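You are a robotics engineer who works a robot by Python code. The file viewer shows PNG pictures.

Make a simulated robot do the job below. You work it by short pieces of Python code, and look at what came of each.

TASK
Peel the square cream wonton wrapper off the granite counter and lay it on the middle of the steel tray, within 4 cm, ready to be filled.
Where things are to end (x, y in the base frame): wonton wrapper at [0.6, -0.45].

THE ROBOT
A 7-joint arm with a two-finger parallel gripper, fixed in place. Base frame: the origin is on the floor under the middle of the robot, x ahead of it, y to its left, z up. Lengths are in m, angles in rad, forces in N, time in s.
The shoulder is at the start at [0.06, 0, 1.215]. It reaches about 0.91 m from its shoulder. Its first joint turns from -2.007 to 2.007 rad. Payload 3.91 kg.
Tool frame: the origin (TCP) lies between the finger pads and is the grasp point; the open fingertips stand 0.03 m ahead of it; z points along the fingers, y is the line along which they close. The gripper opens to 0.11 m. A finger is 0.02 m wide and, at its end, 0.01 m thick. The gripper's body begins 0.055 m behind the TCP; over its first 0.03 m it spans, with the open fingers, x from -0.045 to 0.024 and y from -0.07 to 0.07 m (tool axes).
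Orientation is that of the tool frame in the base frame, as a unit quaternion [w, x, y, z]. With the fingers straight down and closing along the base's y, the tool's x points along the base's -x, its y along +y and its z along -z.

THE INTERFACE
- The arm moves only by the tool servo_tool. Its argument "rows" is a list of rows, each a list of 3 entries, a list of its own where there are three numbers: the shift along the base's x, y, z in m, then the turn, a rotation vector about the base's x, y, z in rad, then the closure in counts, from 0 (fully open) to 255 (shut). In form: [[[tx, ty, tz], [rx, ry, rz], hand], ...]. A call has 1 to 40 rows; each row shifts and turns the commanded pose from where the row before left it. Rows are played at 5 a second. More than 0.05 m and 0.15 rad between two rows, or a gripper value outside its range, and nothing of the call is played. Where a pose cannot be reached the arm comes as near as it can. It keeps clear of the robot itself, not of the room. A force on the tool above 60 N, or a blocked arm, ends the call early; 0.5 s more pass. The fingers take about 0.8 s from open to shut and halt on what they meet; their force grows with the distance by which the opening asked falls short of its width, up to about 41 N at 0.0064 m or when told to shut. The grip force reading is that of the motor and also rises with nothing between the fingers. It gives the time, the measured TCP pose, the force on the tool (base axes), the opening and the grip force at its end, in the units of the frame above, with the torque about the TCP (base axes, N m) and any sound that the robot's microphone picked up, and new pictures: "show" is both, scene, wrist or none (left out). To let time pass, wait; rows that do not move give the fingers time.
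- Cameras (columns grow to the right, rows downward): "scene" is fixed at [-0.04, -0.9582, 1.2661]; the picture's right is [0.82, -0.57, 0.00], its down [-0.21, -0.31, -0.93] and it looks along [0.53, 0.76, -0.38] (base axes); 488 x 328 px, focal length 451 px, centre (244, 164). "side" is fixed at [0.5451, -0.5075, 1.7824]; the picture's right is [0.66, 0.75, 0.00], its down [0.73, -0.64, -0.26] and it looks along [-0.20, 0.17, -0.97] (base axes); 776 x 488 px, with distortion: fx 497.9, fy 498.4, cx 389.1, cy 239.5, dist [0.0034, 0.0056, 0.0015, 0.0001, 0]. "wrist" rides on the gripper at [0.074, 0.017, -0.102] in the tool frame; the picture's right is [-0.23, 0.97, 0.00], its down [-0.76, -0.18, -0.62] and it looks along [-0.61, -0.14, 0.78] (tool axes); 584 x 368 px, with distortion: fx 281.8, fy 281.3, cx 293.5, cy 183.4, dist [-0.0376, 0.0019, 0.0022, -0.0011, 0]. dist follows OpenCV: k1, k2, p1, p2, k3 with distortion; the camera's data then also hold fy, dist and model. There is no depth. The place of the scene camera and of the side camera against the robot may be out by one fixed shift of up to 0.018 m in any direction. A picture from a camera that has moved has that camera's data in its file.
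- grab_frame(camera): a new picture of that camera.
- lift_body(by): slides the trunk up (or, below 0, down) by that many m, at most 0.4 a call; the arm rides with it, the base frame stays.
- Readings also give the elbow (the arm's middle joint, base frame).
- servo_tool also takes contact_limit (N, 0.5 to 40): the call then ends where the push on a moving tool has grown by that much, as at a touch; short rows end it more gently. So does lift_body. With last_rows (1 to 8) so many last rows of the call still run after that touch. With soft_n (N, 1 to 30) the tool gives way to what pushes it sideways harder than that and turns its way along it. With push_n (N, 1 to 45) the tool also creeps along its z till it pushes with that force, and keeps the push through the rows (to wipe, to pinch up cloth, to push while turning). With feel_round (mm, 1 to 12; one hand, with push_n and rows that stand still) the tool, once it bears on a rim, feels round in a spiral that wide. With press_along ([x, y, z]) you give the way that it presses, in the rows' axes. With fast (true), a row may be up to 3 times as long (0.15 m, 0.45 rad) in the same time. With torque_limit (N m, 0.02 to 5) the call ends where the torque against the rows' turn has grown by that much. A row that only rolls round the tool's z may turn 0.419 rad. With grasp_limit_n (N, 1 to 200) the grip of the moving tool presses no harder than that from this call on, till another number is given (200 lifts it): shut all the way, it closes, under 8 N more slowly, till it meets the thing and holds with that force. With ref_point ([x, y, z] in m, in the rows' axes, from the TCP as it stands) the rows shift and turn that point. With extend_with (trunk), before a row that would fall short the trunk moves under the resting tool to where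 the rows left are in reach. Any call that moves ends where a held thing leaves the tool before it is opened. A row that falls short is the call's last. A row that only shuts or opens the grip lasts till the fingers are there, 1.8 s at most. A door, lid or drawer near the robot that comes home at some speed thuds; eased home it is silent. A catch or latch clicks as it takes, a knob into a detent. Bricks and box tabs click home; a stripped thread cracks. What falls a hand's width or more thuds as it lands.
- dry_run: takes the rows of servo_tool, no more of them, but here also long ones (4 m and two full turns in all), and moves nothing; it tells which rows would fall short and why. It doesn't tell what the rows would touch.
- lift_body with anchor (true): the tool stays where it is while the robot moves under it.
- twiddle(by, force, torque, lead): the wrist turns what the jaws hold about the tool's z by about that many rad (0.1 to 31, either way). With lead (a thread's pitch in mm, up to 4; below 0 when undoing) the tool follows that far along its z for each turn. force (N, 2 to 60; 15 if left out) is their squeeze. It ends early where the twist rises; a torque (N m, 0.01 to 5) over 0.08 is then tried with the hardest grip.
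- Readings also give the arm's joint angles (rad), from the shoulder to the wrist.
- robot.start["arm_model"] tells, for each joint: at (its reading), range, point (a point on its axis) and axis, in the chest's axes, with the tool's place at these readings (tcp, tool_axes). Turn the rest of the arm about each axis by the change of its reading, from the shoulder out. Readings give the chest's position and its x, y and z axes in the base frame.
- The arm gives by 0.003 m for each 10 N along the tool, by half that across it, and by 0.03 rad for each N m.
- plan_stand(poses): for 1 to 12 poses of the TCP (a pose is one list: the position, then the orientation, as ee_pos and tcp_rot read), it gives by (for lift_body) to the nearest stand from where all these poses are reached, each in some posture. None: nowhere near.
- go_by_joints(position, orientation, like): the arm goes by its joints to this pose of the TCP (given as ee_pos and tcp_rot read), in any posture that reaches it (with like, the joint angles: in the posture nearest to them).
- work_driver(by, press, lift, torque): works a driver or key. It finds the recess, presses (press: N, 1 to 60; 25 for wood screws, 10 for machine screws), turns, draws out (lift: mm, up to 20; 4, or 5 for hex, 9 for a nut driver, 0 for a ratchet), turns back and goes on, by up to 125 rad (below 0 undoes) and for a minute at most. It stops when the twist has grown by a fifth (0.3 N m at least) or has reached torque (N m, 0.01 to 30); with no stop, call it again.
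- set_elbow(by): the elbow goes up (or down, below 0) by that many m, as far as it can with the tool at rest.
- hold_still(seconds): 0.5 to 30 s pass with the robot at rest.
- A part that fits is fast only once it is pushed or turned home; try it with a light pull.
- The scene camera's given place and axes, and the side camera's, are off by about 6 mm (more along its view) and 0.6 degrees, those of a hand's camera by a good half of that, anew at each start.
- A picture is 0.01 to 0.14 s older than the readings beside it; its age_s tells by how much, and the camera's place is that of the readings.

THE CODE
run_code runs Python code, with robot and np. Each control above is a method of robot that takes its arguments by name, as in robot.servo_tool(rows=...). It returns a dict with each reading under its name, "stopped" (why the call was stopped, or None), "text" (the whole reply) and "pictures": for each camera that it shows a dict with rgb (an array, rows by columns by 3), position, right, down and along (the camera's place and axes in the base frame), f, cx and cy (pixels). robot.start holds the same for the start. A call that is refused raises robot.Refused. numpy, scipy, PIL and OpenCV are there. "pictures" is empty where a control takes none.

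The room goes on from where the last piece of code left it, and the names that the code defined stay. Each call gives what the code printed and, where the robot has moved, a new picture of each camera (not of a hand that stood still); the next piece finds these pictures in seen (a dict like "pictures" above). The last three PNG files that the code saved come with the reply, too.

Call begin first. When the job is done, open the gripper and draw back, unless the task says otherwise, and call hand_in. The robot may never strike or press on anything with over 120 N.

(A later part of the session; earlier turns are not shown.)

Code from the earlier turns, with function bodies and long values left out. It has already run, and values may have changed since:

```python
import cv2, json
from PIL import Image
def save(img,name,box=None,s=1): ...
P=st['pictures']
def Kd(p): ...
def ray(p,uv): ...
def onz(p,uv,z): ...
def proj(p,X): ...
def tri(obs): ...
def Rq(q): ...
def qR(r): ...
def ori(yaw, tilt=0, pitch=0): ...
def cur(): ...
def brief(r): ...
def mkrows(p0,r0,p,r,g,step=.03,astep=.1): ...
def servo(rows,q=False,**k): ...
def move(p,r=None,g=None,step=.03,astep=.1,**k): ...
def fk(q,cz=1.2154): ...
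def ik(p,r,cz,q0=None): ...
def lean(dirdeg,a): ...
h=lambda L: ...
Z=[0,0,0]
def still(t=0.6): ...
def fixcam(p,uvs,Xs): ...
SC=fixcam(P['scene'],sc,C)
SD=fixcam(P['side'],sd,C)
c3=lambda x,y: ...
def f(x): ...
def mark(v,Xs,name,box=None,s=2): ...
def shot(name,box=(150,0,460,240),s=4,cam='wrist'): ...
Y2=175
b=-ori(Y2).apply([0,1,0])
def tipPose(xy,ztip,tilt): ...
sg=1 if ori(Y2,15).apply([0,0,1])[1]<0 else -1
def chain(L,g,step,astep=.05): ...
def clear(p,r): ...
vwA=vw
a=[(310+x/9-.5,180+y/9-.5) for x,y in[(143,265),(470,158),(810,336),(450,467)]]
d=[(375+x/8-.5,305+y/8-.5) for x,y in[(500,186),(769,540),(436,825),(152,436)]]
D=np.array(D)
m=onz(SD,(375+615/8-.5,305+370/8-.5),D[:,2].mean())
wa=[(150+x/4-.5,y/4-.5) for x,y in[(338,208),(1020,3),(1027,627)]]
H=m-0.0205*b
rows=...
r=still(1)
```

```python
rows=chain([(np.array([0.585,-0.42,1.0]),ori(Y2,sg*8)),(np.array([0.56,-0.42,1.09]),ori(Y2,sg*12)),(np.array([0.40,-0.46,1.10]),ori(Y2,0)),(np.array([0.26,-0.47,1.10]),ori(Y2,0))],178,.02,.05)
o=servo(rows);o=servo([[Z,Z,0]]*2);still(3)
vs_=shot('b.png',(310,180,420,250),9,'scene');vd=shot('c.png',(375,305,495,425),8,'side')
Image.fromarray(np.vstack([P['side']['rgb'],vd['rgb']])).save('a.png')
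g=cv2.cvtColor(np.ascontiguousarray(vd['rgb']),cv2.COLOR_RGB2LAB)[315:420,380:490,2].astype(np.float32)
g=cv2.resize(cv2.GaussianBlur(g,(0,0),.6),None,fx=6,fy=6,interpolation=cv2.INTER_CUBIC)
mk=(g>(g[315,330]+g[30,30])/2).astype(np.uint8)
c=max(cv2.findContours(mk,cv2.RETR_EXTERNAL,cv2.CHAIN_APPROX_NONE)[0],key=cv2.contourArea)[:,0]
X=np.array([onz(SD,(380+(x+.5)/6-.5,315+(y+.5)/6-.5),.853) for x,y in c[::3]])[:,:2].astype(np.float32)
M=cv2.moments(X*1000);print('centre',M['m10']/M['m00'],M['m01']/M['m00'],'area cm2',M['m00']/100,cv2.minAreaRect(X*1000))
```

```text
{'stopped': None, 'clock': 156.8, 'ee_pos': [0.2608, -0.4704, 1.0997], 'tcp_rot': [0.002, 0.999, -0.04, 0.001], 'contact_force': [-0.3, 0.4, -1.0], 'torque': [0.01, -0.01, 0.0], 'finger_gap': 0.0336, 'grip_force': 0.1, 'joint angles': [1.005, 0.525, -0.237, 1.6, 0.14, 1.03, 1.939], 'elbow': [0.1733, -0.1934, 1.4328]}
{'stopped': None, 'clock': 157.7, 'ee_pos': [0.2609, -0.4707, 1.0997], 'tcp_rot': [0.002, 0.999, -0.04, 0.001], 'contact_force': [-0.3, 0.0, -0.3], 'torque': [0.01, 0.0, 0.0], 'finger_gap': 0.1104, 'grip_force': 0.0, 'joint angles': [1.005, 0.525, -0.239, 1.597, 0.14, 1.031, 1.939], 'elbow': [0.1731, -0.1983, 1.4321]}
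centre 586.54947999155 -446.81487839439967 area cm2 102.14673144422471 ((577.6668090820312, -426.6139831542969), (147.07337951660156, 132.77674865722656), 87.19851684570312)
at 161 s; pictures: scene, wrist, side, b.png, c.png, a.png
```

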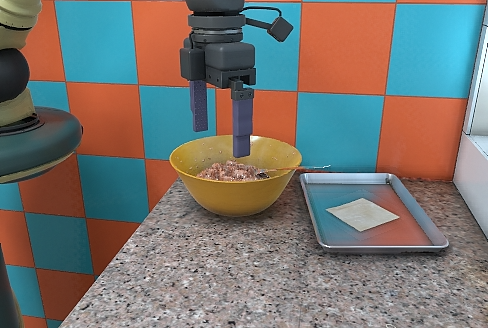

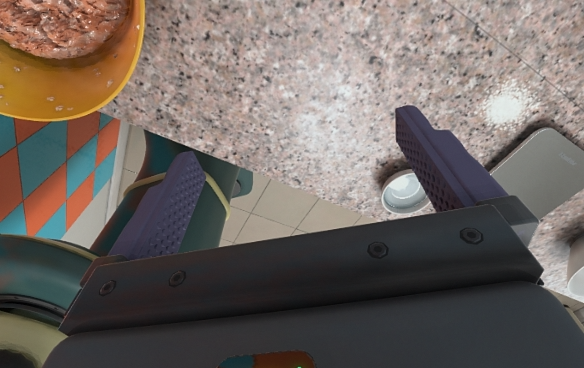

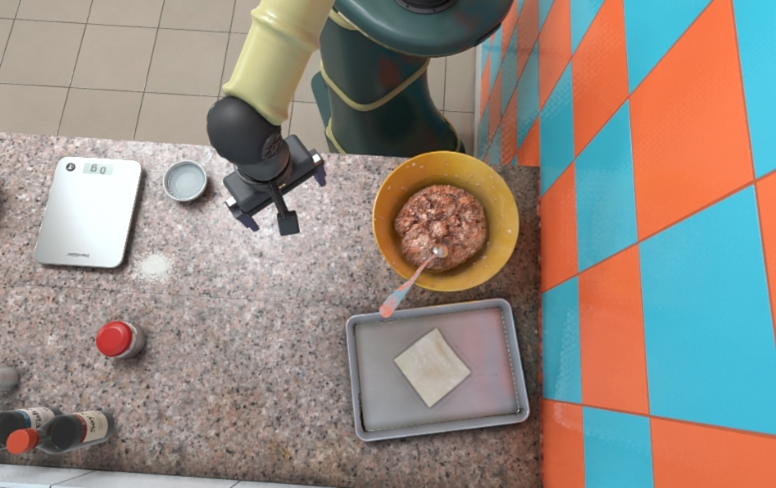

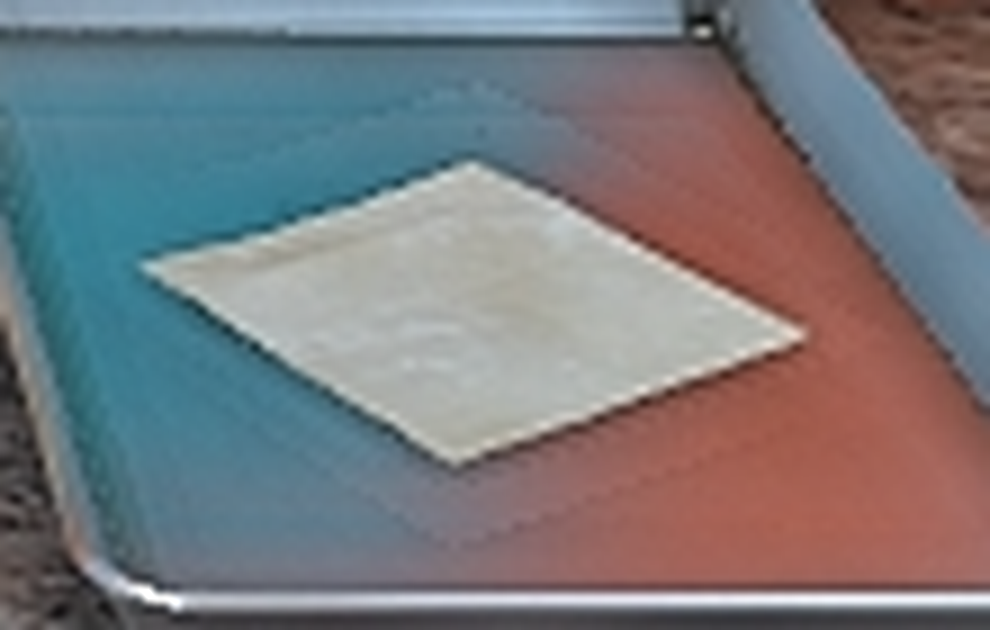

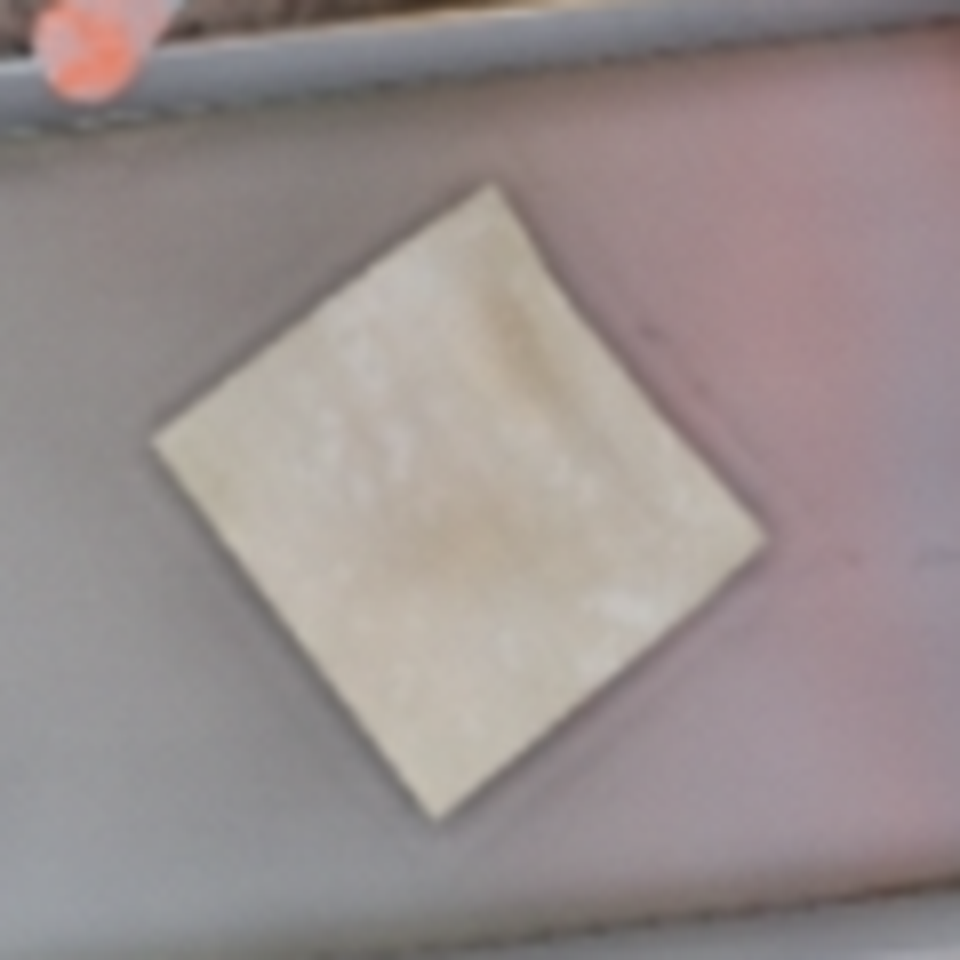

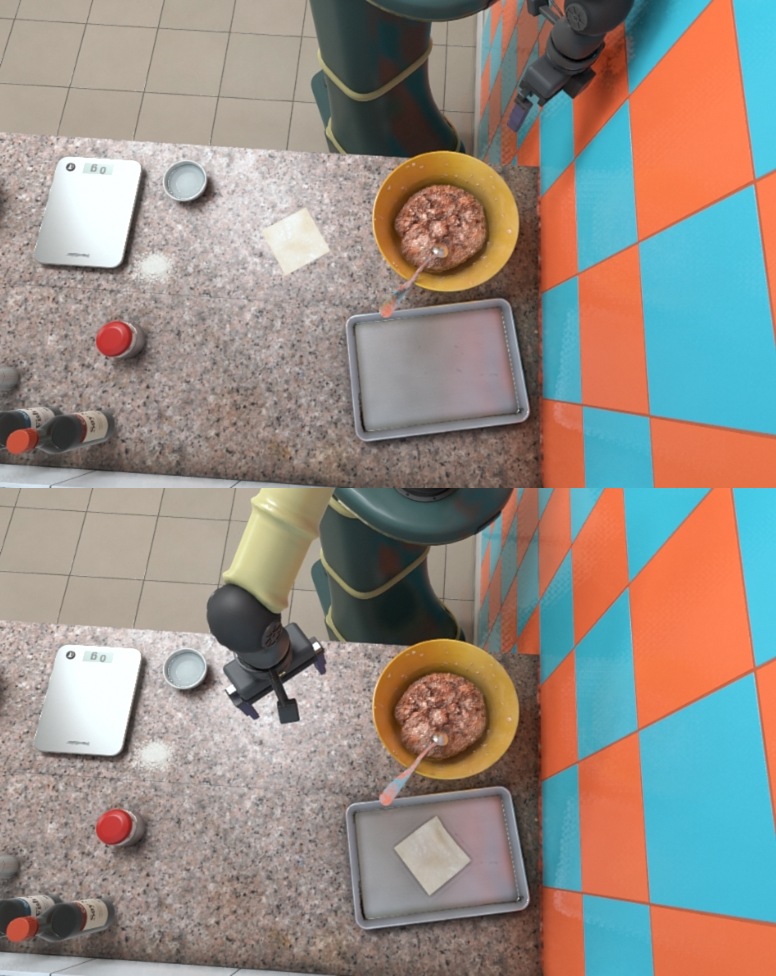

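Request:
hand_in()

```text
Handed in.
```

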